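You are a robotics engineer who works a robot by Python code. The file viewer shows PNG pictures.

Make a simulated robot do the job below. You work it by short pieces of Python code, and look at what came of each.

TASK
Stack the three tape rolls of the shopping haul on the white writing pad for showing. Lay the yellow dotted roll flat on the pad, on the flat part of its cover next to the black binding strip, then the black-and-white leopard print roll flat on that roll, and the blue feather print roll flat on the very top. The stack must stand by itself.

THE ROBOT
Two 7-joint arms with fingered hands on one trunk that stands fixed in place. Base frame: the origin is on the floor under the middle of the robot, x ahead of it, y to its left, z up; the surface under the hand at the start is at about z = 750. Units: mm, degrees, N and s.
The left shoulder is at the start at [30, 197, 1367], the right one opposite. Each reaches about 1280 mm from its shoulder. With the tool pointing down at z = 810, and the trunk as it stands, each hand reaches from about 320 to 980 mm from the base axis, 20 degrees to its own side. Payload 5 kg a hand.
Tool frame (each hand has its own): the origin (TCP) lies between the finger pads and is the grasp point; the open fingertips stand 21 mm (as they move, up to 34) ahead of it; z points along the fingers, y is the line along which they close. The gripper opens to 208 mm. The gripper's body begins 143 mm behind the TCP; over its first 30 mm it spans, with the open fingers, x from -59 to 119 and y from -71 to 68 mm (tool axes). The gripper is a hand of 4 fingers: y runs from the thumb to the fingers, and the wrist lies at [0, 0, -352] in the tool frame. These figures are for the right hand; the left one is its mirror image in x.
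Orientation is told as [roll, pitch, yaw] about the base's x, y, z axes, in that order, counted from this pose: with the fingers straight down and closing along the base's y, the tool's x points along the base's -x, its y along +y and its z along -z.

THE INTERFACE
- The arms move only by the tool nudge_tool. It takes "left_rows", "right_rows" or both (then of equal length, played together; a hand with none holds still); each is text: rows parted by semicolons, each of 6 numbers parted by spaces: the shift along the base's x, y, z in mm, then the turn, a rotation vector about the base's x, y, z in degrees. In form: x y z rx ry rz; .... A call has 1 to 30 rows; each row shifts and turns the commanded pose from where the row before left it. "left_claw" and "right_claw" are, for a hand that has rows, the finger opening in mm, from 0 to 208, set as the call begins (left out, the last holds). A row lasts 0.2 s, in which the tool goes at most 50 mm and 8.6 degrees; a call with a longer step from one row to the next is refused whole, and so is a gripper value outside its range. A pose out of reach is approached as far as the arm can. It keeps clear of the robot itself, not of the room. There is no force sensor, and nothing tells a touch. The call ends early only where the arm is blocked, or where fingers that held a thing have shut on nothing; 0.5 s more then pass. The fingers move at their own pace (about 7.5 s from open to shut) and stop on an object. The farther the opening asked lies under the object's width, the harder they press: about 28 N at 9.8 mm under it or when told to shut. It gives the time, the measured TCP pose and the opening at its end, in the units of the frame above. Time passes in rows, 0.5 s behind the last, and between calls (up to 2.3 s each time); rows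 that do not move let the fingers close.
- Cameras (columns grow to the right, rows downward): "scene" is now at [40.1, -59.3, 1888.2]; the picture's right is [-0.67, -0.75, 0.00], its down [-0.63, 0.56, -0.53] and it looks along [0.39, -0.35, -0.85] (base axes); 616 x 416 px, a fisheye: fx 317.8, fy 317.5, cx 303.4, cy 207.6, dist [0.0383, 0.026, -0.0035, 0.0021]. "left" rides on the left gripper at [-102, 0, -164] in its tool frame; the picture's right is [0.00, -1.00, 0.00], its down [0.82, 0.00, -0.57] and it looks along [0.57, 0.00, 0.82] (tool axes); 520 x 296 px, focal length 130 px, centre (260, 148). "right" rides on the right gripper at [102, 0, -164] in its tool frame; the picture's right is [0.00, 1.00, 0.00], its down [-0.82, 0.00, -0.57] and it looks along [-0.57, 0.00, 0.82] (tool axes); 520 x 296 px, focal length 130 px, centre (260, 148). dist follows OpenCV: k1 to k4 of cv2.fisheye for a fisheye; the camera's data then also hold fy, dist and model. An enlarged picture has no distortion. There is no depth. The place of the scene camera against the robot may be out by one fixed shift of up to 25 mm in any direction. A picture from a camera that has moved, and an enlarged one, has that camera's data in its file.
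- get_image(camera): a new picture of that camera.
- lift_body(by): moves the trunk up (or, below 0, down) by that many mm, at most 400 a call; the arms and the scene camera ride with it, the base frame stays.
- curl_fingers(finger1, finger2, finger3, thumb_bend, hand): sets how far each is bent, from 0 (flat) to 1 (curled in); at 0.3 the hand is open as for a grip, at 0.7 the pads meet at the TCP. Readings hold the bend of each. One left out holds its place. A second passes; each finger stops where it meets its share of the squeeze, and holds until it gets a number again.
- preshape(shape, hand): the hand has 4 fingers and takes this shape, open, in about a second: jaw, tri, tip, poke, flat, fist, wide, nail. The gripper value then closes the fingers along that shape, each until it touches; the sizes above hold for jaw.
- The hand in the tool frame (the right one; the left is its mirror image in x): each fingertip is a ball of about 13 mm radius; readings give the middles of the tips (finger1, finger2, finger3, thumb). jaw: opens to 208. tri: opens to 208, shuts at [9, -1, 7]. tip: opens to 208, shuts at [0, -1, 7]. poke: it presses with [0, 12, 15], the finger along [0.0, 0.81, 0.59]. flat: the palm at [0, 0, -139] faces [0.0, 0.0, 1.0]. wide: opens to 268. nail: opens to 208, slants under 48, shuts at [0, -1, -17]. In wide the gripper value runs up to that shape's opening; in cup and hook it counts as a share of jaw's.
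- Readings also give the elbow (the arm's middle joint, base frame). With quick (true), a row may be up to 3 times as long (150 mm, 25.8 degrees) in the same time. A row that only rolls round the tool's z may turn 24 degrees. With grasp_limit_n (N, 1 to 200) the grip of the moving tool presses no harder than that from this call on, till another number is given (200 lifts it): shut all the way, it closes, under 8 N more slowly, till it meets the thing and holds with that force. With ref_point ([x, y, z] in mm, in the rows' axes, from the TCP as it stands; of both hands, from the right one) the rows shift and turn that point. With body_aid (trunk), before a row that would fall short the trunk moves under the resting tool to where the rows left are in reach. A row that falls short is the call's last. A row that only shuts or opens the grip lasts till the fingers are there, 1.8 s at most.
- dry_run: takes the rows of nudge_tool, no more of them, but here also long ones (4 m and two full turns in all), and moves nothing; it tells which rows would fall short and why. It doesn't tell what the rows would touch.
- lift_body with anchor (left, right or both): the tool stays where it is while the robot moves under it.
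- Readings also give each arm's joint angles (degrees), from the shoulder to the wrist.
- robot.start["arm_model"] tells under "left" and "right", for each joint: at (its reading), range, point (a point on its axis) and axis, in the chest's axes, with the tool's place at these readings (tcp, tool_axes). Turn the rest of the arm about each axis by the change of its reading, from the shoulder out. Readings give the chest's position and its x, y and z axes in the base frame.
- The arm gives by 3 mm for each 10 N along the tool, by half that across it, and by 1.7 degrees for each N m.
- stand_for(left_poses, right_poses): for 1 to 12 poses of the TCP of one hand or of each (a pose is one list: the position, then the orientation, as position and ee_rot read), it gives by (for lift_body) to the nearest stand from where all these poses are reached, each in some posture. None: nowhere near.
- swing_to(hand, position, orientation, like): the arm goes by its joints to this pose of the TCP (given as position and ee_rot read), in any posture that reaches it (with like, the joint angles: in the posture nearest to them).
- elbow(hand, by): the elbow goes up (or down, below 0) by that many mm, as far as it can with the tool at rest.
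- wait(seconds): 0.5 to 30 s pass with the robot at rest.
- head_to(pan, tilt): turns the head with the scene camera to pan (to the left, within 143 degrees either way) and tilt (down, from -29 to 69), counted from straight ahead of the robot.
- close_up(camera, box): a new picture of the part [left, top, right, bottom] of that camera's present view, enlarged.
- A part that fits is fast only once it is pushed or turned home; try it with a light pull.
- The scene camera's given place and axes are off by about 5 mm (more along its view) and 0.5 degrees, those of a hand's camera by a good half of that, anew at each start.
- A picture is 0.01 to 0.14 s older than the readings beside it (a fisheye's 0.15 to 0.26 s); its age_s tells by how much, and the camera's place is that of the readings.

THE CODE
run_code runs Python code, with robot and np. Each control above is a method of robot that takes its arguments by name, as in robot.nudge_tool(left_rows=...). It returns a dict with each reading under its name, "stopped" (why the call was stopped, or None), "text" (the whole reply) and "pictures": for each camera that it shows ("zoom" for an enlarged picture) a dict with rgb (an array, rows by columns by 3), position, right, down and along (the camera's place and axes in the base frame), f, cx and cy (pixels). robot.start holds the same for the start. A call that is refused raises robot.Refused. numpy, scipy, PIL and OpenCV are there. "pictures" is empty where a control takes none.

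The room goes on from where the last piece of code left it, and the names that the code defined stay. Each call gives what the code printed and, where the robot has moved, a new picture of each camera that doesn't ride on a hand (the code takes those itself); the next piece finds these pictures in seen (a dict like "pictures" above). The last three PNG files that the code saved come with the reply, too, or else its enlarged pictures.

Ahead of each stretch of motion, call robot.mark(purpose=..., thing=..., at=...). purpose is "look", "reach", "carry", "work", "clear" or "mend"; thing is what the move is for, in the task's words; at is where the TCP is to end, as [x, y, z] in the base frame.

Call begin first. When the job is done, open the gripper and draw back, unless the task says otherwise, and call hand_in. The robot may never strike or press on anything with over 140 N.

Request:
begin()

```text
The code runs in /workdir/runs/start0.
t: 0.0
left_position: [753.5, -4.0, 1062.3]
left_ee_rot: [-0.1, 0.0, -0.1]
left_opening: 207.5
left_shape: jaw
left_bend: [0.3, 0.3, 0.3, 0.3]
left_fingertips: [[-36.9, 117.1, 7.4], [0.5, 116.9, 8.0], [37.5, 117.4, 7.8], [-0.4, -120.4, 6.3]]
left_joint angles: [-25.5, 52.9, -15.2, 82.9, -9.3, 50.9, 111.8]
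left_elbow: [400.8, 130.5, 1663.0]
right_position: [429.9, -491.3, 1051.0]
right_ee_rot: [0.1, 0.0, 0.0]
right_opening: 208.0
right_shape: jaw
right_bend: [0.3, 0.3, 0.3, 0.3]
right_fingertips: [[37.0, 115.9, 9.1], [0.5, 115.8, 7.8], [-37.1, 116.3, 8.7], [0.5, -118.6, 6.3]]
right_joint angles: [19.7, 14.8, -15.5, 126.3, -25.4, 30.2, -103.2]
right_elbow: [178.0, -412.5, 1768.6]
trunk travel left (down, up): [-220.0, 270.0]
chest position: [4.5, -2.8, 1365.8]
chest axes: [[1.0, 0.0, -0.0037], [0.0, 1.0, 0.0017], [0.0037, -0.0017, 1.0]]
head pan, tilt: [-41.7, 57.9]
at 0 s; pictures: scene
```

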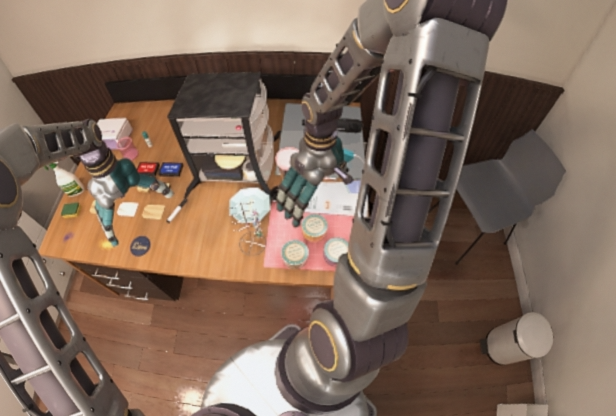

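```python
from PIL import Image
import cv2
def save(p,name,s=1):
    im=Image.fromarray(p['rgb'])
    if s!=1: im=im.resize((int(im.width*s),int(im.height*s)),Image.LANCZOS)
    im.save(name)
def info(p):
    print({k:(np.round(v,4).tolist() if not isinstance(v,str) else v) for k,v in p.items() if k!='rgb'}, p['rgb'].shape)
z=robot.close_up(camera='scene',box=[240,150,380,290])['pictures']['zoom']; info(z); save(z,'z.png'); z0=z
r=robot.get_image(camera='right')['pictures']['right']; info(r); save(r,'r.png',2); r0=r
l=robot.get_image(camera='left')['pictures']['left']; info(l); save(l,'l.png',2)
info(robot.start['pictures']['scene'])
print(robot.start['arm_model'])
```

```text
{'position': [40.1, -59.3, 1888.2], 'right': [-0.6652, -0.7467, 0.0012], 'down': [-0.6343, 0.5642, -0.5286], 'along': [0.394, -0.3523, -0.8489], 'f': 1350.5, 'cx': 278.0, 'cy': 251.7, 'age_s': 0.218} (616, 616, 3)
{'position': [327.3, -491.9, 1216.5], 'right': [0.0044, 1.0, 0.0021], 'down': [0.8209, -0.0048, 0.5711], 'along': [0.5711, -0.0008, -0.8209], 'f': 129.7, 'cx': 260.0, 'cy': 148.0, 'age_s': 0.038} (296, 520, 3)
{'position': [854.7, -5.3, 1228.0], 'right': [0.0057, -1.0, 0.0005], 'down': [-0.8201, -0.0043, 0.5721], 'along': [-0.5721, -0.0037, -0.8201], 'f': 129.7, 'cx': 260.0, 'cy': 148.0, 'age_s': 0.039} (296, 520, 3)
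{'position': [40.1, -59.3, 1888.2], 'right': [-0.6652, -0.7467, 0.0012], 'down': [-0.6343, 0.5642, -0.5286], 'along': [0.394, -0.3523, -0.8489], 'f': 317.8, 'cx': 303.4, 'cy': 207.6, 'fy': 317.5, 'dist': [0.0383, 0.026, -0.0035, 0.0021], 'model': 'fisheye', 'age_s': 0.218} (416, 616, 3)
{'left': {'at': [-25.52, 52.9, -15.21, 82.93, -9.3, 50.9, 111.85], 'range': [[-129.0, 129.0], [-84.0, 118.0], [-147.0, 147.0], [2.0, 147.0], [-164.0, 164.0], [-115.0, 115.0], [-172.0, 172.0]], 'point': [[25.6, 137.9, -165.6], [25.0, 199.2, 1.5], [127.9, 182.8, 100.1], [395.7, 132.4, 299.5], [525.3, 87.9, 244.3], [742.9, 0.7, 56.6], [743.3, 0.6, -13.4]], 'axis': [[-0.0035, 0.3445, 0.9388], [0.4319, 0.8472, -0.3093], [-0.7172, 0.1147, -0.6874], [0.2734, 0.9536, -0.1261], [-0.7244, 0.2903, 0.6253], [0.3721, 0.9282, 0.0], [-0.0065, 0.0026, 1.0]], 'slides': [False, False, False, False, False, False, False], 'tcp': [745.2, -0.2, -295.6], 'tool_axes': [[-1.0, -0.0001, -0.0065], [-0.0001, 1.0, -0.0026], [0.0065, -0.0026, -1.0]]}, 'right': {'at': [19.67, 14.79, -15.46, 126.35, -25.41, 30.15, -103.22], 'range': [[-129.0, 129.0], [-84.0, 118.0], [-147.0, 147.0], [2.0, 147.0], [-164.0, 164.0], [-115.0, 115.0], [-172.0, 172.0]], 'point': [[25.6, -133.8, -165.2], [25.0, -194.5, 2.2], [59.0, -253.5, 128.5], [172.5, -410.3, 405.2], [270.8, -452.4, 303.3], [419.5, -487.3, 44.8], [420.0, -487.4, -25.2]], 'axis': [[0.0035, 0.3413, -0.94], [0.3354, 0.8851, 0.3226], [0.2372, -0.4107, 0.8804], [0.5662, 0.7948, 0.2183], [0.4952, -0.1163, -0.861], [0.2288, 0.9735, 0.0], [0.0071, -0.0017, -1.0]], 'slides': [False, False, False, False, False, False, False], 'tcp': [422.0, -487.9, -307.4], 'tool_axes': [[-1.0, 0.0, -0.0071], [0.0, 1.0, -0.0017], [0.0071, -0.0017, -1.0]]}}
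at 0 s; pictures: z.png, r.png, l.png
```

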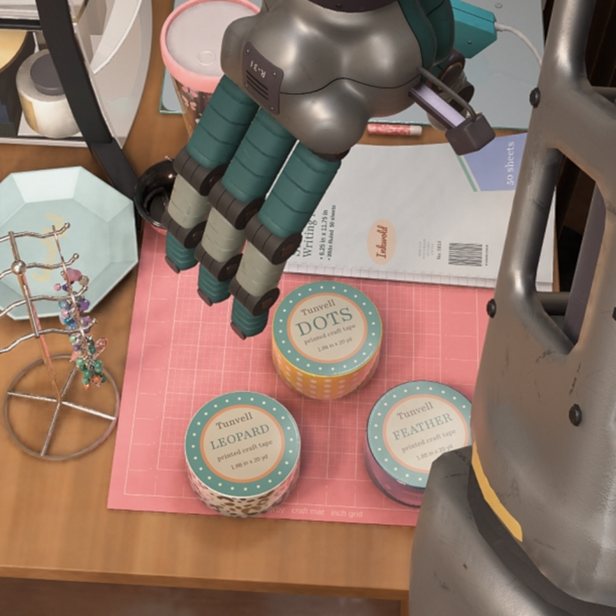

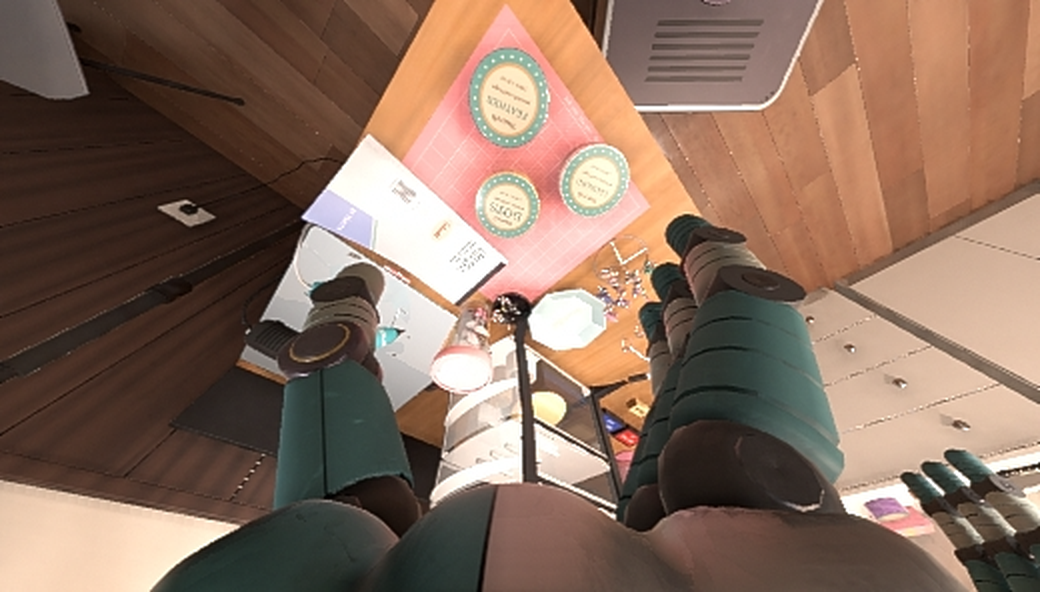

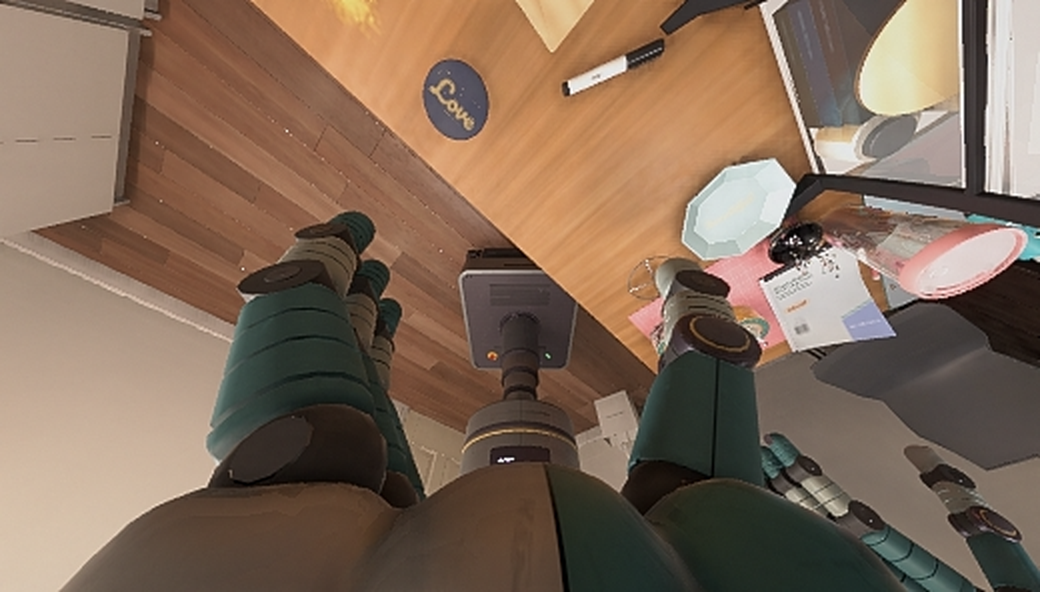

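```python
z1=robot.close_up(camera='right',box=[215,10,335,130])['pictures']['zoom']; info(z1); save(z1,'z1.png',2)
z2=robot.close_up(camera='right',box=[140,55,290,205])['pictures']['zoom']; info(z2); save(z2,'z2.png',2)
z3=robot.close_up(camera='scene',box=[275,200,355,280])['pictures']['zoom']; info(z3); save(z3,'z3.png',1.5)
```

```text
{'position': [327.3, -491.9, 1216.5], 'right': [0.0044, 1.0, 0.0021], 'down': [0.8209, -0.0048, 0.5711], 'along': [0.5711, -0.0008, -0.8209], 'f': 319.9, 'cx': 223.0, 'cy': 340.4, 'age_s': 0.038} (296, 520, 3)
{'position': [327.3, -491.9, 1216.5], 'right': [0.0044, 1.0, 0.0021], 'down': [0.8209, -0.0048, 0.5711], 'along': [0.5711, -0.0008, -0.8209], 'f': 255.9, 'cx': 348.8, 'cy': 183.5, 'age_s': 0.038} (296, 520, 3)
{'position': [40.1, -59.3, 1888.2], 'right': [-0.6652, -0.7467, 0.0012], 'down': [-0.6343, 0.5642, -0.5286], 'along': [0.394, -0.3523, -0.8489], 'f': 2297.9, 'cx': 221.6, 'cy': 67.6, 'age_s': 0.218} (616, 616, 3)
at 0 s; pictures: z1.png, z2.png, z3.png
```

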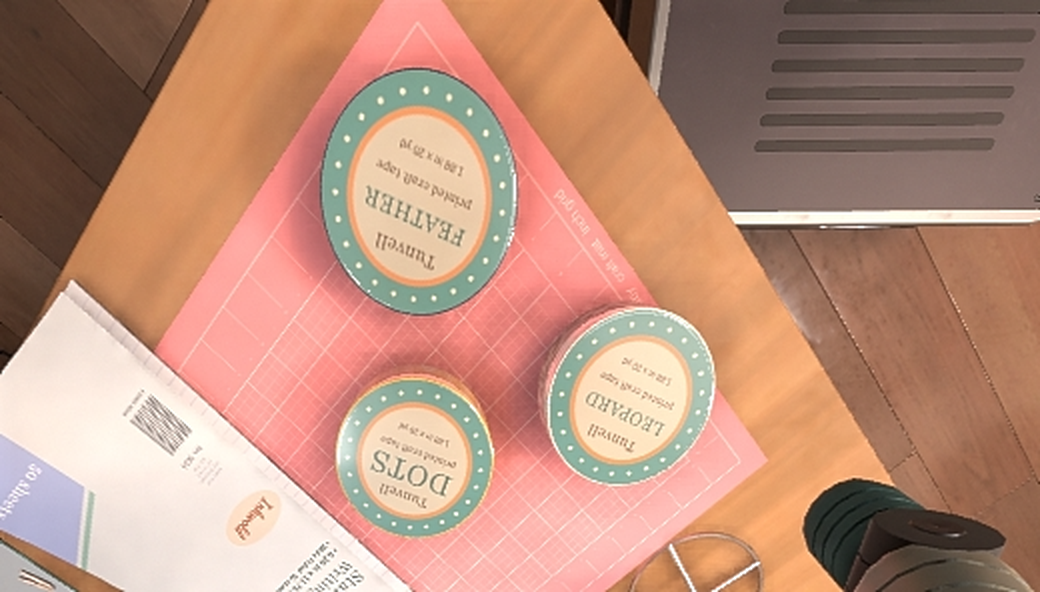

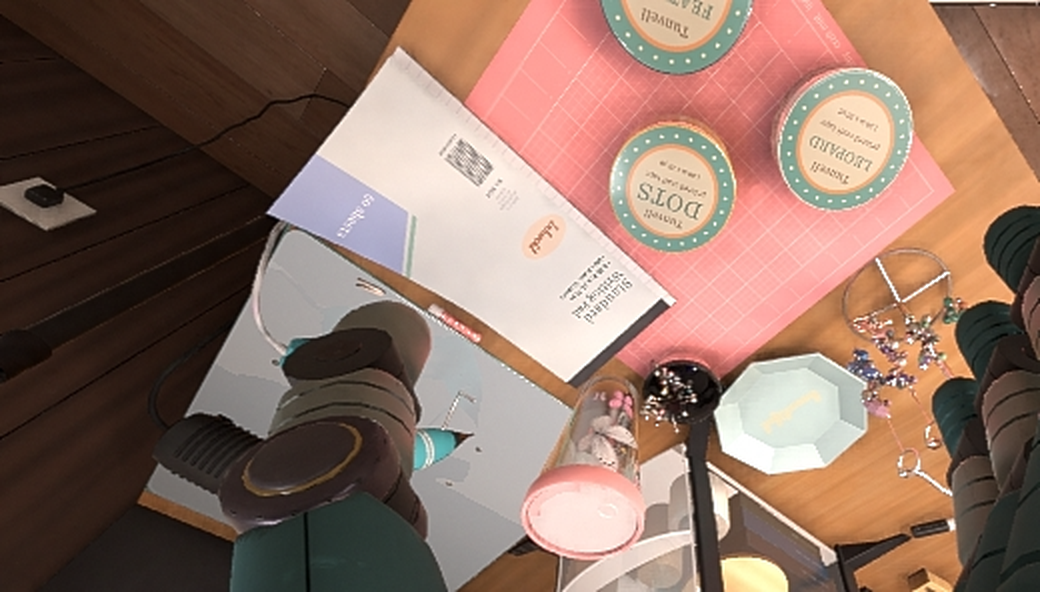

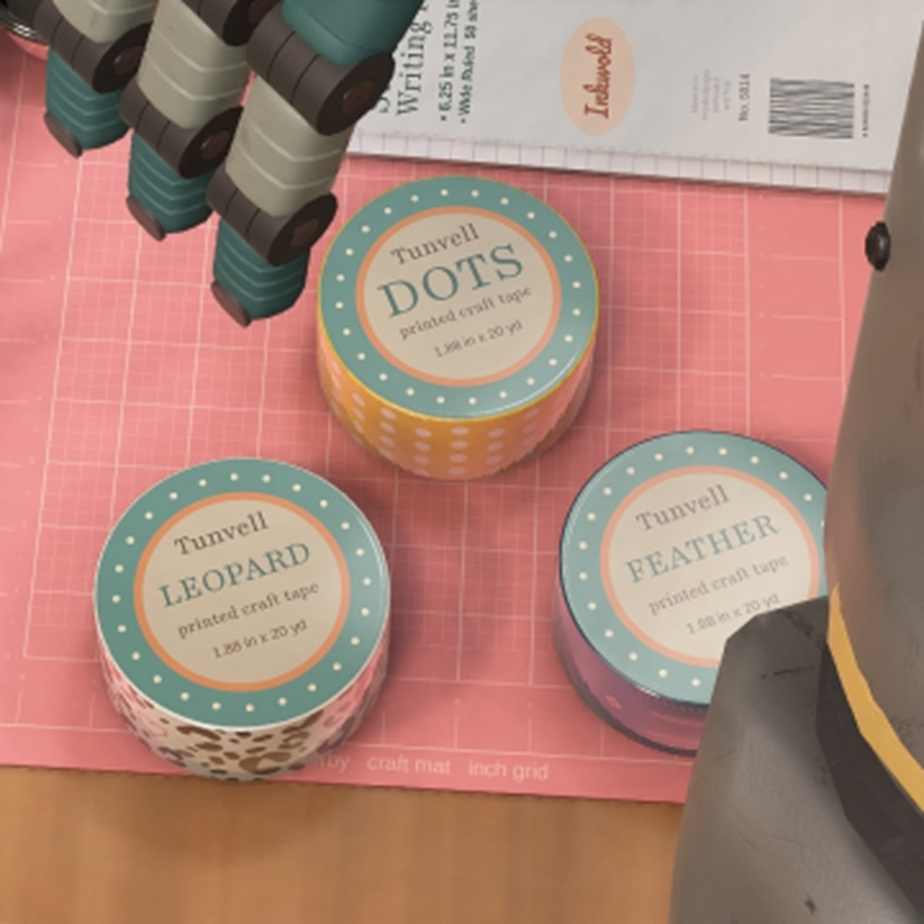

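```python
def ray(p,u,v):
    x=(u-p['cx'])/p['f']; y=(v-p['cy'])/p.get('fy',p['f'])
    if p.get('model')=='fisheye':
        K=np.array([[p['f'],0,p['cx']],[0,p['fy'],p['cy']],[0,0,1.]])
        x,y=cv2.fisheye.undistortPoints(np.array([[[u,v]]],float),K,np.array(p['dist']))[0,0]
    d=np.array(p['right'])*x+np.array(p['down'])*y+np.array(p['along'])
    return np.array(p['position'],float),d/np.linalg.norm(d)
def onz(p,u,v,z):
    o,d=ray(p,u,v); return o+d*(z-o[2])/d[2]
def tri(*obs):
    A=np.zeros((3,3));b=np.zeros(3);rs=[]
    for p,u,v in obs:
        o,d=ray(p,u,v);M=np.eye(3)-np.outer(d,d);A+=M;b+=M@o;rs.append((o,M))
    X=np.linalg.solve(A,b)
    return X.round(1),[round(float(np.linalg.norm(M@(X-o))),1) for o,M in rs]
def proj(p,X):
    d=np.array(X,float)-np.array(p['position'])
    z=d@np.array(p['along'])
    return np.stack([p['cx']+p['f']*(d@np.array(p['right']))/z,p['cy']+p['f']*(d@np.array(p['down']))/z],-1)
np.set_printoptions(suppress=True,precision=1,linewidth=150)
print('dots',tri((z1,415/2,457/2),(z3,458/1.5,297/1.5)))
print('leo',tri((z1,627/2,398/2),(z3,242/1.5,592/1.5)))
print('fea',tri((z1,419/2,200/2),(z3,706/1.5,567/1.5)))
print('inkwold',tri((z1,254/2,517/2),(z3,598/1.5,76/1.5)))
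print('barcode',tri((z1,161/2,427/2),(z3,811/1.5,108/1.5)))
print('mat corner',tri((z1,767/2,460/2),(z0,107,508)))
for n,(u,v) in dict(c1=(399,47),c2=(267,213),c3=(577,386),c4=(676,301),strip1=(660,299),strip2=(567,381)).items():
    print(n,onz(z2,u/2,v/2,760))
for n,pts in dict(d=[(335,457),(495,457),(415,376),(415,538)],l=[(542,410),(716,383),(640,306),(615,486)],f=[(320,190),(518,190),(418,67),(418,315)]).items():
    print(n,[onz(z1,u/2,v/2,800) for u,v in pts])
z4=robot.close_up(camera='left',box=[350,90,520,190])['pictures']['zoom']; save(z4,'z4.png',2)
z5=robot.close_up(camera='scene',box=[265,130,370,235])['pictures']['zoom']; save(z5,'z5.png',1.5)
z6=robot.close_up(camera='right',box=[190,100,300,200])['pictures']['zoom']; save(z6,'z6.png',2)
```

```text
dots (array([ 465.5, -511.8,  747.3]), [7.7, 7.7])
leo (array([ 423.9, -368.7,  761.1]), [7.8, 7.8])
fea (array([ 318.9, -499.3,  771.5]), [10.3, 10.3])
inkwold (array([ 544.2, -667.2,  648.3]), [5.5, 5.5])
barcode (array([ 452.6, -701.1,  704.3]), [9.9, 9.9])
mat corner (array([ 474.5, -245.1,  720.4]), [5.5, 5.5])
c1 [ 348.7 -716.9  760. ]
c2 [ 474.4 -877.8  760. ]
c3 [ 669.9 -626.9  760. ]
c4 [ 564.6 -513.5  760. ]
strip1 [ 562.3 -529.4  760. ]
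strip2 [ 662.9 -637.   760. ]
d [array([ 442.8, -562.3,  800. ]), array([ 443.3, -460.3,  800. ]), array([ 395.8, -509.8,  800. ]), array([ 497.5, -513.1,  800. ])]
l [array([ 415.2, -432.6,  800. ]), array([ 400.5, -329.5,  800. ]), array([ 360.3, -381.8,  800. ]), array([ 462.3, -381. ,  800. ])]
f [array([ 307.6, -556.1,  800. ]), array([ 308.1, -453.7,  800. ]), array([ 261.4, -504.1,  800. ]), array([ 364.2, -507.1,  800. ])]
at 0 s; pictures: z4.png, z5.png, z6.png
```

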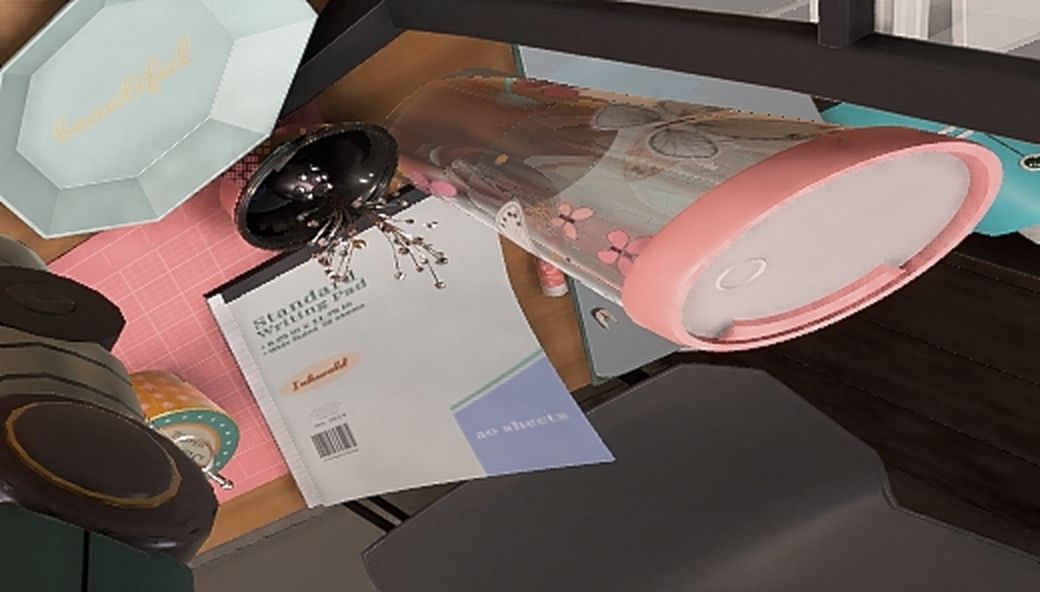

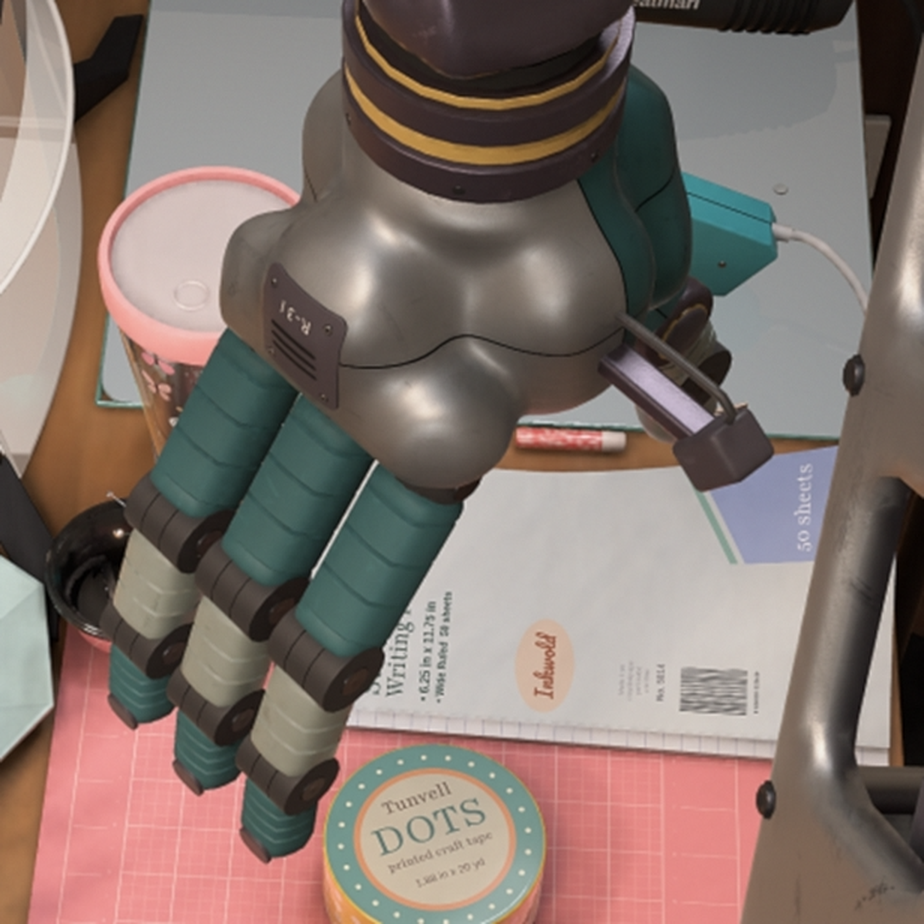

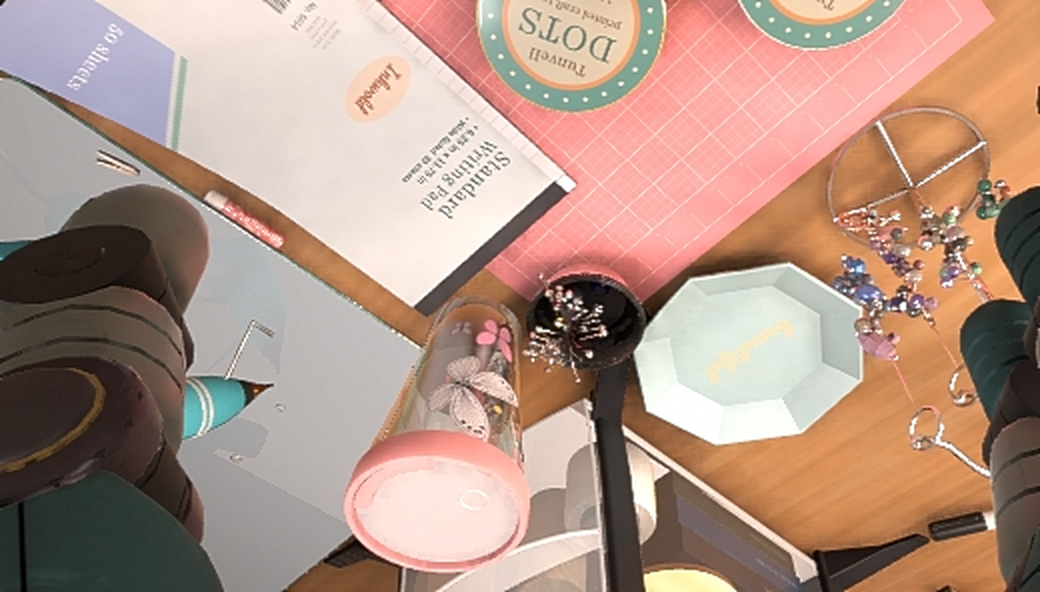

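```python
print('c4',tri((z6,576/2,186/2),(z4,207/2,293/2)))
print('c1',tri((z2,399/2,47/2),(z4,309/2,507/2)))
print('c2',tri((z2,267/2,213/2),(z4,614/2,459/2)))
print('inkwold',tri((z6,377/2,88/2),(z4,320/2,375/2)))
print('barcode',tri((z1,161/2,427/2),(z4,334/2,440/2)))
print('blue corner',tri((z6,180/2,57/2),(z4,455/2,414/2)))
print('lid ring',tri((z6,474/2,499/2),(z4,741/2,274/2)))
print('plate',tri((z6,750/2,352/2),(z4,125/2,92/2)))
print('bowl',tri((z6,586/2,322/2),(z4,318/2,186/2)))
print('pins',tri((z6,527/2,350/2),(z4,440/2,285/2)))
print('lip',tri((z6,211/2,198/2),(z4,555/2,292/2)))
from scipy.optimize import least_squares
obs=[[(z1,415/2,457/2),(z3,458/1.5,297/1.5)],[(z1,627/2,398/2),(z3,242/1.5,592/1.5)],
[(z6,377/2,88/2),(z4,320/2,375/2),(z3,598/1.5,76/1.5)],[(z1,161/2,427/2),(z4,334/2,440/2),(z3,811/1.5,108/1.5)],
[(z6,180/2,57/2),(z4,455/2,414/2),(z5,744/1.5,564/1.5)],[(z6,474/2,499/2),(z4,741/2,274/2),(z5,191/1.5,295/1.5)]]
for ob in obs[2:]:
    X,_=tri(*ob[:2]); o,d=ray(*ob[2]); print(X,(np.eye(3)-np.outer(d,d))@(X-o))
z7=robot.close_up(camera='scene',box=[160,60,330,280])['pictures']['zoom']; save(z7,'z7.png',1.5)
```

```text
c4 (array([ 569.9, -515.1,  753.2]), [1.4, 1.4])
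c1 (array([ 350.3, -721.9,  753.5]), [2.0, 2.0])
c2 (array([ 459.9, -839.2,  806.7]), [0.8, 0.8])
inkwold (array([ 499.5, -636.4,  757.3]), [1.7, 1.7])
barcode (array([ 434.6, -687. ,  759. ]), [1.4, 1.4])
blue corner (array([ 474.3, -743.1,  772.7]), [1.6, 1.6])
lid ring (array([ 683.4, -571.3,  922.8]), [0.7, 0.7])
plate (array([ 713.8, -384.3,  757.2]), [2.2, 2.2])
bowl (array([ 664.5, -510.3,  782.2]), [2.3, 2.3])
pins (array([ 633.5, -543.7,  848.5]), [0.7, 0.7])
lip (array([ 574.8, -761.1,  756.8]), [0.3, 0.3])
[ 499.5 -636.4  757.3] [ -8.2 -19.9   6.4]
[ 434.6 -687.   759. ] [ -7.4 -19.1   7.6]
[ 474.3 -743.1  772.7] [ -4.8 -17.    8.2]
[ 683.4 -571.3  922.8] [ -8.7 -18.6   3.6]
at 0 s; pictures: z7.png
```

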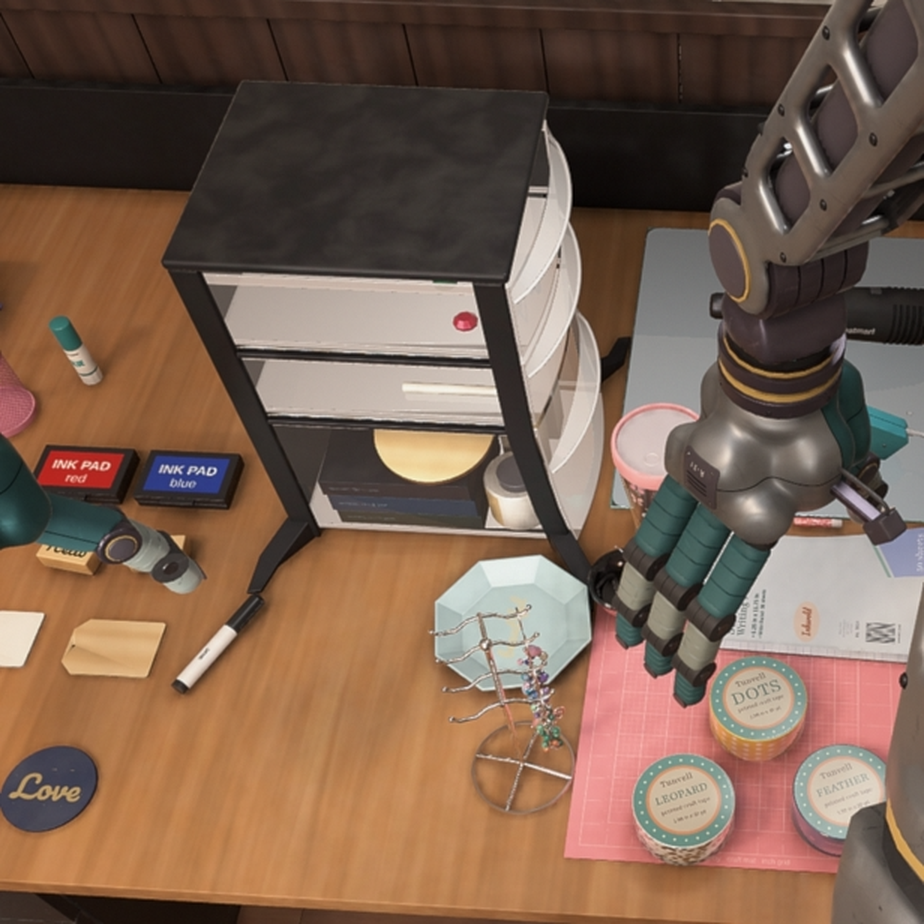

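```python
SH=np.array([-7.5,-19,6.5])
def fix(p):
    q=dict(p); q['position']=np.array(p['position'])+SH; return q
def ortho(p,z,x0,x1,y0,y1,s=2,grid=50):
    # picture: up = +x, left = +y
    H=int((x1-x0)*s);W=int((y1-y0)*s)
    xs=x1-np.arange(H)/s; ys=y1-np.arange(W)/s
    X=np.stack([xs[:,None]+0*ys[None,:],ys[None,:]+0*xs[:,None],np.full((H,W),float(z))],-1)
    uv=proj(p,X).astype(np.float32)
    im=cv2.remap(np.ascontiguousarray(p['rgb']),uv[...,0],uv[...,1],cv2.INTER_CUBIC)
    if grid:
        for x in range(int(np.ceil(x0/grid))*grid,int(x1),grid):
            r=int((x1-x)*s); cv2.line(im,(0,r),(W,r),(0,0,255),1); cv2.putText(im,str(x),(2,r-2),0,0.45,(0,0,255),1)
        for y in range(int(np.ceil(y0/grid))*grid,int(y1),grid):
            c=int((y1-y)*s); cv2.line(im,(c,0),(c,H),(0,0,255),1); cv2.putText(im,str(y),(c+2,12),0,0.45,(0,0,255),1)
    return im
z8=robot.close_up(camera='right',box=[140,0,350,200])['pictures']['zoom']
Image.fromarray(ortho(z8,757,200,780,-900,-230,1.5)).save('o1.png')
Image.fromarray(ortho(z6,757,420,740,-800,-420,3)).save('o2.png')
for n,(u,v) in dict(a=(345,505),b=(528,505),c=(440,570),d=(435,452)).items(): print('lid',n,onz(z6,u/2,v/2,925))
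print('stand top',tri((z6,927/2,428/2),(fix(z7),486/1.5,648/1.5)))
print('stand base',onz(z6,909/2,186/2,755),onz(fix(z7),523/1.5,765/1.5,755))
print('dots',tri((z1,415/2,457/2),(fix(z3),458/1.5,297/1.5)))
print('leo',tri((z1,627/2,398/2),(fix(z3),242/1.5,592/1.5)))
z9=robot.close_up(camera='right',box=[270,100,370,200])['pictures']['zoom']; save(z9,'z9.png',2)
```

```text
lid a [ 684.5 -645.2  925. ]
lid b [ 685.3 -539.6  925. ]
lid c [ 746.6 -598.4  925. ]
lid d [ 641.  -587.4  925. ]
stand top (array([ 630.4, -313.2,  908.9]), [8.0, 8.0])
stand base [ 569. -290.  755.] [ 571.  -289.5  755. ]
dots (array([ 444.8, -510.5,  802.6]), [2.5, 2.5])
leo (array([ 412.2, -379.3,  794.6]), [2.6, 2.6])
at 0 s; pictures: o1.png, o2.png, z9.png
```

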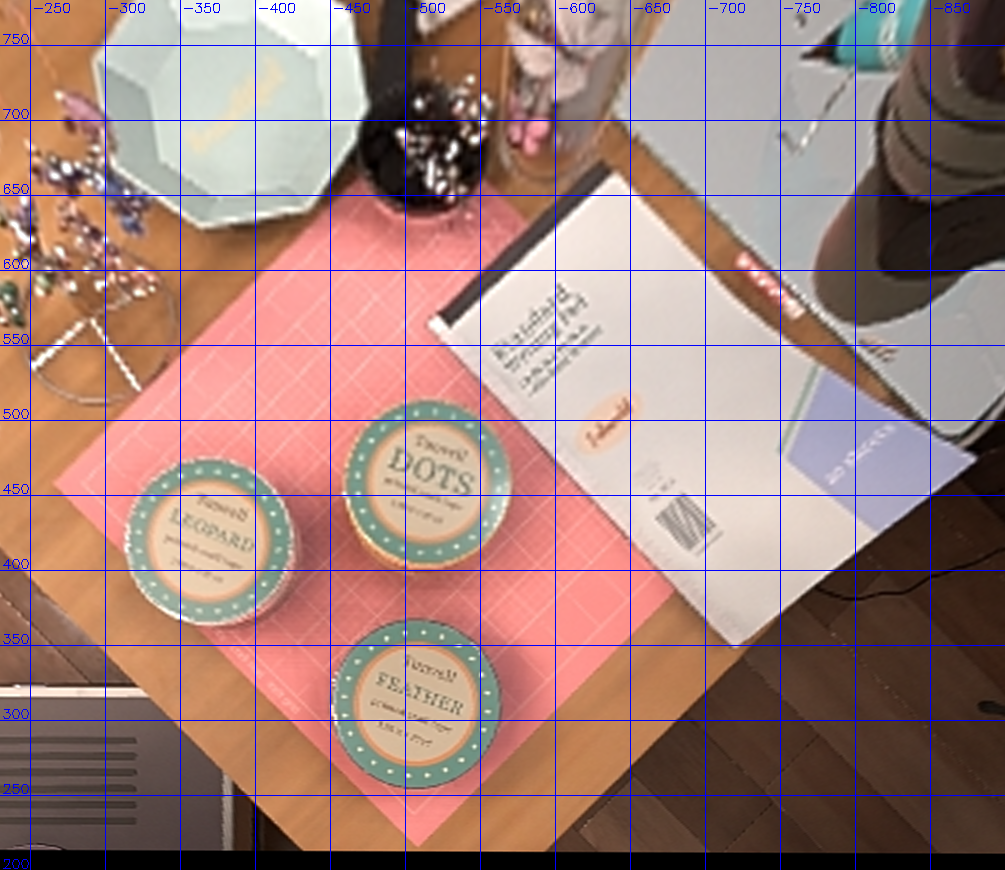

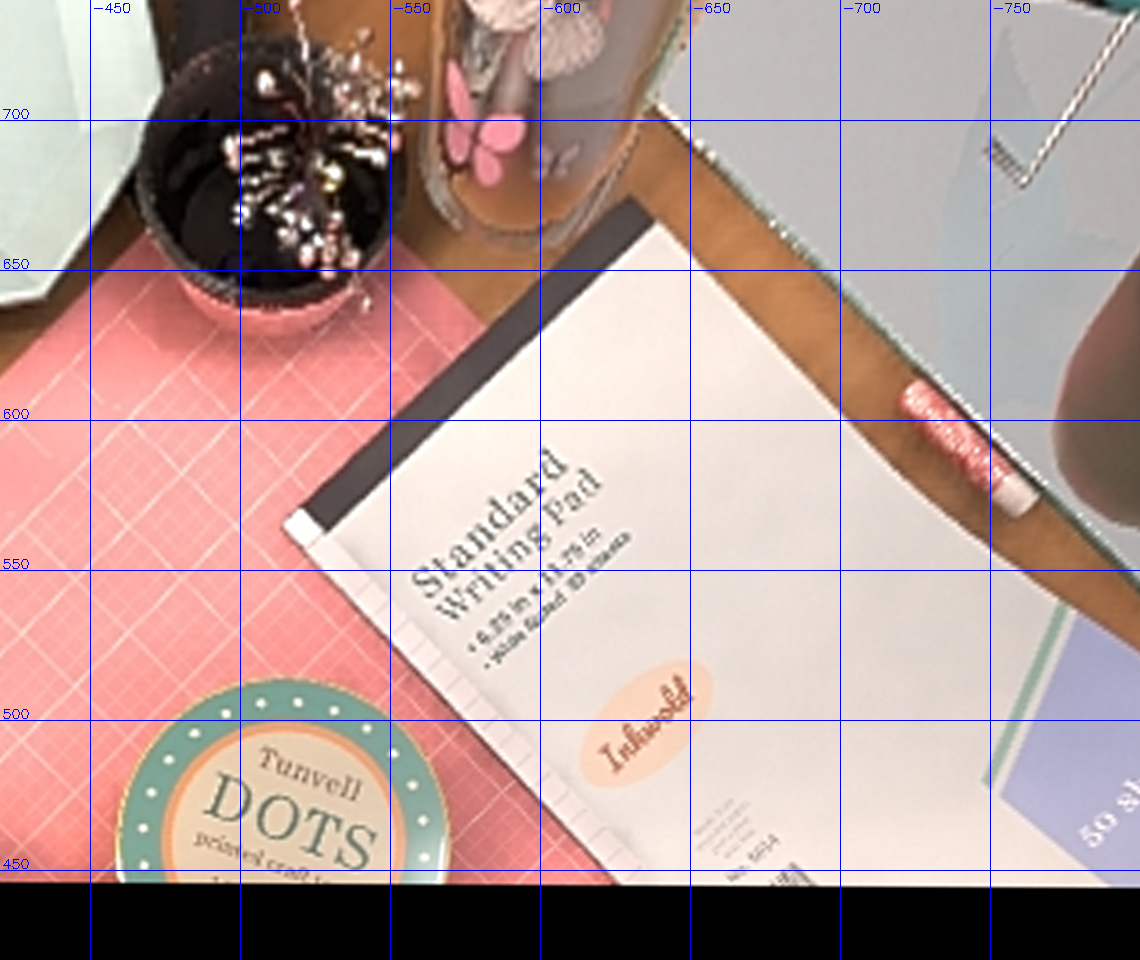

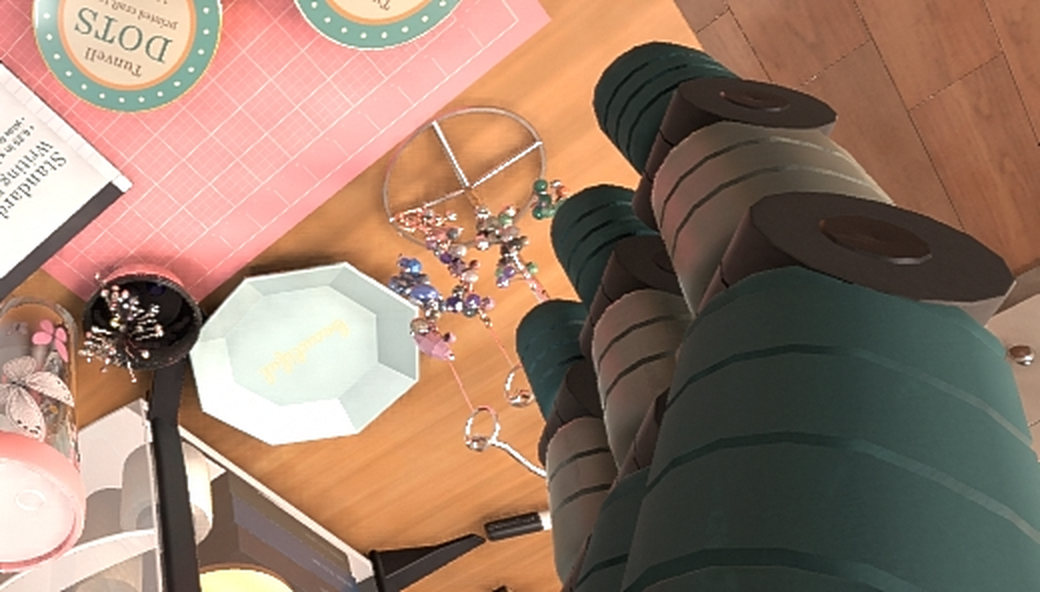

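```python
from scipy.interpolate import PchipInterpolator
cmd=np.array([429.9,-491.3,1051.0,0.0])  # x y z yaw
def path(wps,n,start=None):
    P=np.array([cmd if start is None else start]+[np.array(w,float) for w in wps])
    d=np.r_[0,np.cumsum(np.linalg.norm(np.diff(P[:,:3],axis=0),axis=1)+1e-6)];d/=d[-1]
    t=np.linspace(0,1,n+1); s=0.25*t+0.75*(3*t**2-2*t**3)
    return PchipInterpolator(d,P,axis=0)(s)
def rows(Q):
    return '; '.join('%.2f %.2f %.2f 0 0 %.2f'%tuple(r) for r in np.diff(Q,axis=0))
def show(r):
    for k in ['t','stopped','right_position','right_ee_rot','right_opening','right_bend','right_fingertips','right_joint angles','right_elbow','chest position']:
        print(k,r.get(k))
def go(wps,n,**kw):
    global cmd,last
    Q=path(wps,n); last=robot.nudge_tool(right_rows=rows(Q),**kw); cmd=Q[-1].copy(); show(last); return last
W=np.array([cmd,[445,-511,870,-50],[445,-511,799,-50],[445,-511,860,-50],[560,-625,860,20],[560,-625,805,20],[560,-625,900,20],[411,-381,880,20],[411,-381,799,20],[411,-381,880,20],[560,-625,880,20],[312,-505,880,20],[312,-505,799,20],[560,-625,950,20]])
print(robot.dry_run(right_rows=rows(W))['text'])
za=robot.close_up(camera='left',box=[385,105,435,145])['pictures']['zoom']; save(za,'za.png',2)
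zb=robot.close_up(camera='right',box=[230,135,280,175])['pictures']['zoom']; save(zb,'zb.png',2)
```

```text
every row is in reach
right fingertips at the last pose, as now bent (base frame): [[484.0, -528.0, 944.0], [519.0, -515.0, 944.0], [554.0, -502.0, 944.0], [600.0, -736.0, 946.0]]
at 0 s; pictures: scene, za.png, zb.png
```

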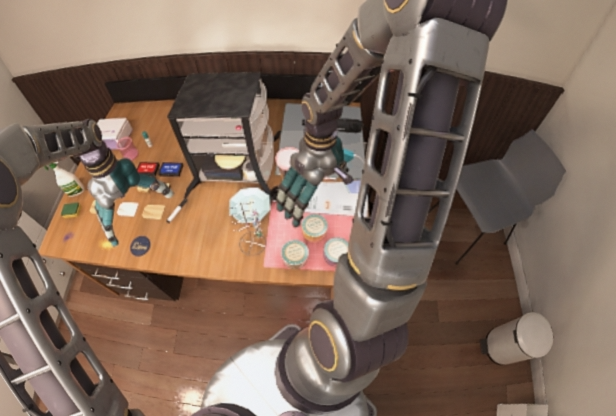

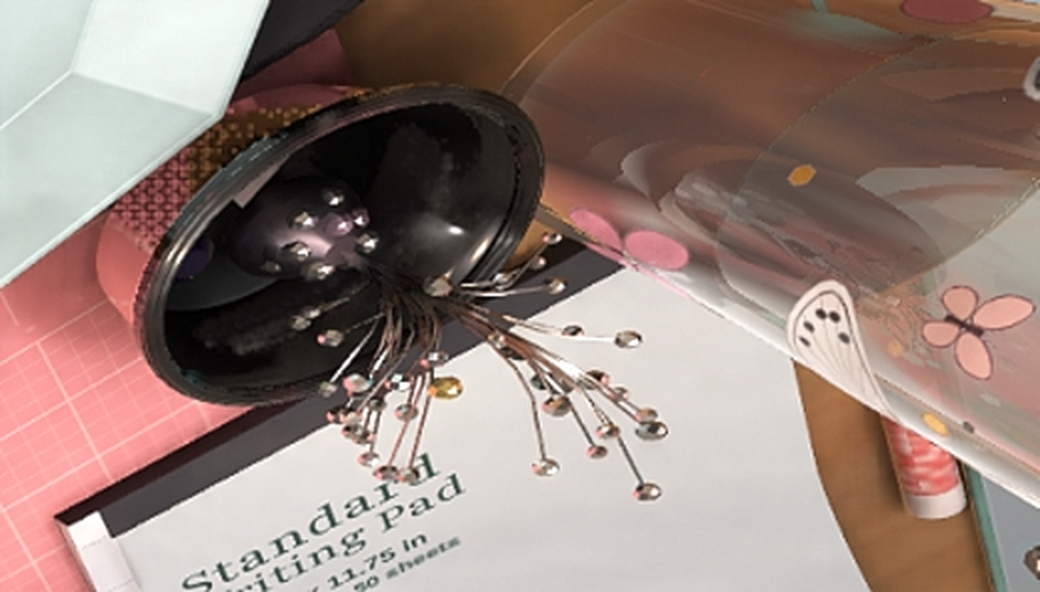

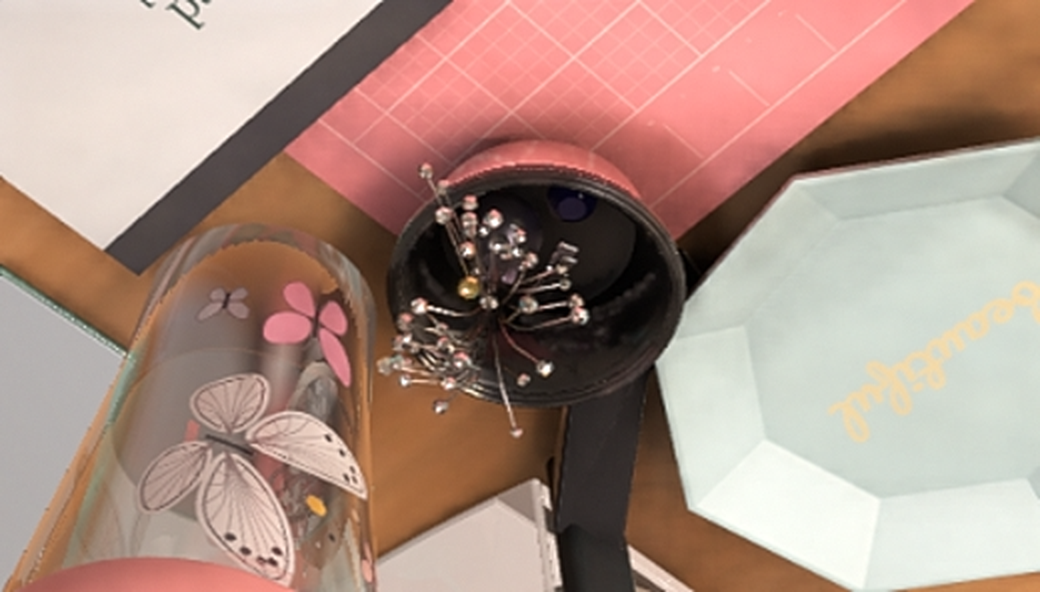

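```python
print('gold',tri((za,446/2,387/2),(zb,468/2,287/2)))
for c in [(388,473),(410,475),(368,459),(545,467)]: print(tri((za,c[0]/2,c[1]/2),(zb,425/2,170/2)))
robot.mark(purpose='reach',thing='yellow dotted roll',at=[445,-511,799])
go([[445,-511,865,-50]],14,right_claw=132)
r1=robot.get_image(camera='right')['pictures']['right']; save(r1,'r.png',2)
y1=robot.close_up(camera='right',box=[150,30,370,200])['pictures']['zoom']; save(y1,'y1.png',2); info(y1)
```

```text
gold (array([ 640.4, -526.6,  811.5]), [0.9, 0.9])
(array([ 610.5, -538. ,  801.9]), [2.3, 2.3])
(array([ 610.6, -538.9,  804.1]), [4.0, 4.0])
(array([ 612.4, -537.6,  797.3]), [1.0, 1.0])
(array([ 614.6, -545.1,  813.5]), [14.9, 14.9])
t 3.9
stopped None
right_position [443.9, -510.6, 866.2]
right_ee_rot [0.3, 0.0, -49.6]
right_opening 131.9
right_bend [0.45, 0.45, 0.45, 0.44]
right_fingertips [[36.7, 78.8, 8.5], [0.5, 78.8, 8.0], [-37.5, 78.4, 7.1], [-0.2, -81.8, 5.8]]
right_joint angles [21.6, 38.5, -22.2, 120.4, -10.0, 10.5, -68.4]
right_elbow [331.3, -442.7, 1647.5]
chest position [4.5, -2.9, 1365.9]
{'position': [377.0, -432.9, 1029.9], 'right': [0.767, 0.6416, 0.0046], 'down': [0.5246, -0.6312, 0.5713], 'along': [0.3695, -0.4358, -0.8207], 'f': 225.8, 'cx': 260.0, 'cy': 205.5, 'age_s': 0.026} (296, 520, 3)
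at 4 s; pictures: scene, r.png, y1.png
```

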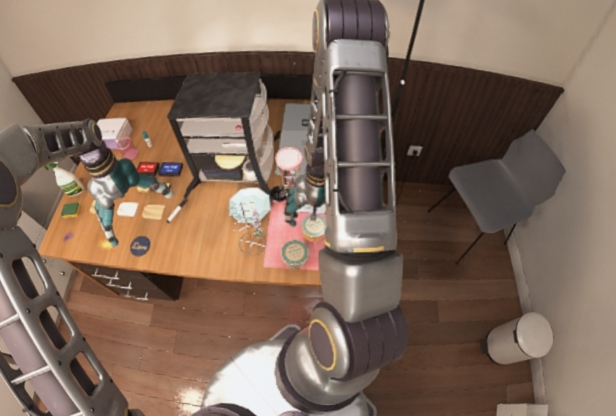

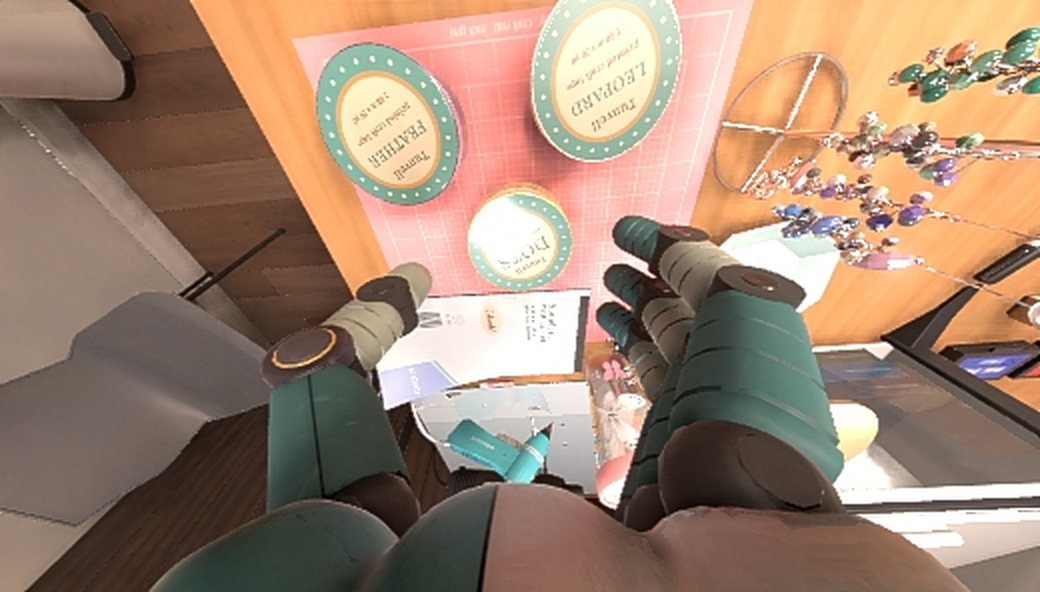

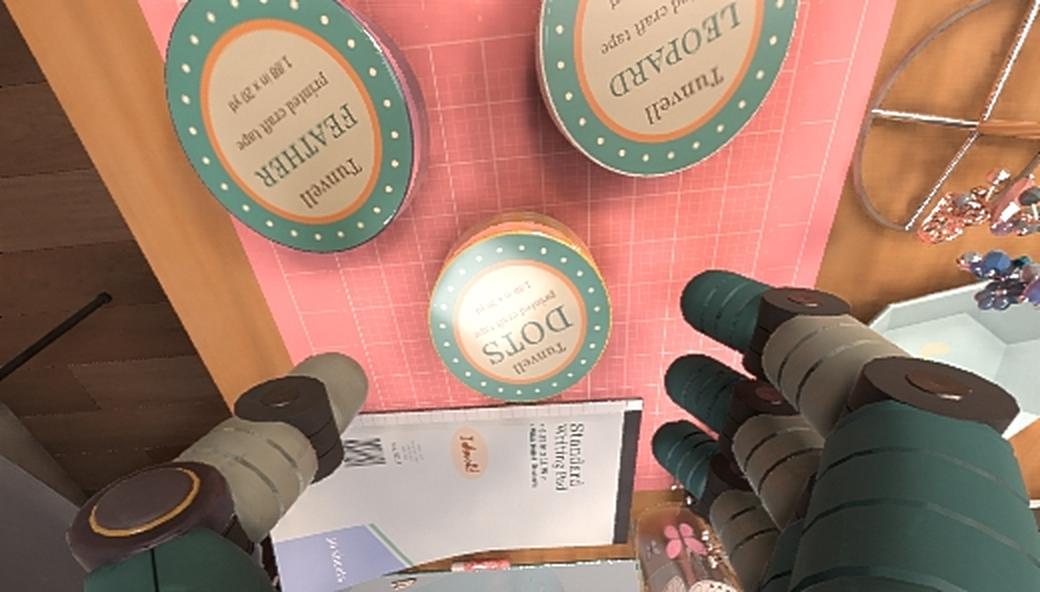

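```python
from scipy.spatial.transform import Rotation as Rot
from scipy.ndimage import map_coordinates, gaussian_filter1d
def Rtool(e): return Rot.from_euler('xyz',e,degrees=True).as_matrix()@np.diag([-1,1,-1.])
def ring_px(p,c,z,r0=28,r1=46):
    # edge between orange ring and teal band
    im=p['rgb'].astype(float); g=im[...,0]-im[...,1]
    out=[]
    for a in np.radians(np.arange(0,360,4)):
        rr=np.arange(r0,r1,0.2)
        X=np.stack([c[0]+rr*np.cos(a),c[1]+rr*np.sin(a),z+0*rr],-1); uv=proj(p,X)
        if uv.min()<1 or uv[:,0].max()>im.shape[1]-2 or uv[:,1].max()>im.shape[0]-2: continue
        v=gaussian_filter1d(map_coordinates(g,[uv[:,1]-.5,uv[:,0]-.5],order=1),3)
        dv=np.gradient(v); i=np.argmin(dv)
        if v[min(i+12,len(v)-1)]<0 and v[max(i-8,0)]>15: out.append(uv[i])
    return np.array(out)
def circ(p,uv,z):
    P=np.array([onz(p,u,v,z)[:2] for u,v in uv])
    f=least_squares(lambda q:np.linalg.norm(P-q[:2],axis=1)-q[2],np.r_[P.mean(0),37],loss='cauchy',f_scale=.4)
    return np.r_[f.x,len(P),np.median(abs(f.fun))]
def ring(p,c,z):
    q=circ(p,ring_px(p,c,z),z); uv=ring_px(p,q[:2],z); return uv,circ(p,uv,z)
y2=robot.close_up(camera='right',box=[140,0,380,150])['pictures']['zoom']
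for n,c in dict(D=(445,-511),L=(411,-381),F=(312,-505)).items():
    ua,qa=ring(z1,c,800); ub,qb=ring(y2,c,800)
    for z in (792,796,800,804): print(n,z,circ(z1,ua,z),circ(y2,ub,z))
y3=robot.close_up(camera='right',box=[190,125,320,200])['pictures']['zoom']; save(y3,'y3.png',2)
R=Rtool(last['right_ee_rot']); T=np.array(last['right_position'])
print([proj(y1,T+R@np.array(t))*2 for t in last['right_fingertips']])
Image.fromarray(ortho(y3,757,420,740,-800,-420,3)).save('o2.png')
```

```text
D 792 [ 449.7 -512.2   37.9   90.     0.1] [ 446.8 -514.7   38.1   71.     0. ]
D 796 [ 448.5 -512.    37.5   90.     0.1] [ 445.6 -513.3   37.5   71.     0. ]
D 800 [ 447.4 -511.8   37.1   90.     0.1] [ 444.4 -511.9   36.8   71.     0. ]
D 804 [ 446.2 -511.6   36.8   90.     0.1] [ 443.2 -510.5   36.2   71.     0. ]
L 792 [ 413.4 -376.8   37.8   90.     0.1] [ 410.5 -378.    37.9   72.     0. ]
L 796 [ 412.6 -377.9   37.4   90.     0.1] [ 409.9 -379.    37.2   72.     0. ]
L 800 [ 411.8 -379.    37.1   90.     0.1] [ 409.4 -379.9   36.6   72.     0. ]
L 804 [ 411.  -380.1   36.7   90.     0.1] [ 408.8 -380.8   36.    72.     0. ]
F 792 [ 312.7 -505.1   38.4   90.     0.1] [ 308.6 -507.5   38.8   90.     0.1]
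F 796 [ 312.8 -505.    38.1   90.     0.1] [ 309.8 -506.2   38.1   90.     0.1]
F 800 [ 313.  -504.9   37.7   90.     0.1] [ 310.9 -505.    37.5   90.     0.1]
F 804 [ 313.1 -504.8   37.3   90.     0.1] [ 312.1 -503.7   36.8   90.     0.1]
[array([720.3, 297.5]), array([700.6, 377.2]), array([683.2, 445.6]), array([335.3, 383.7])]
at 4 s; pictures: y3.png, o2.png
```

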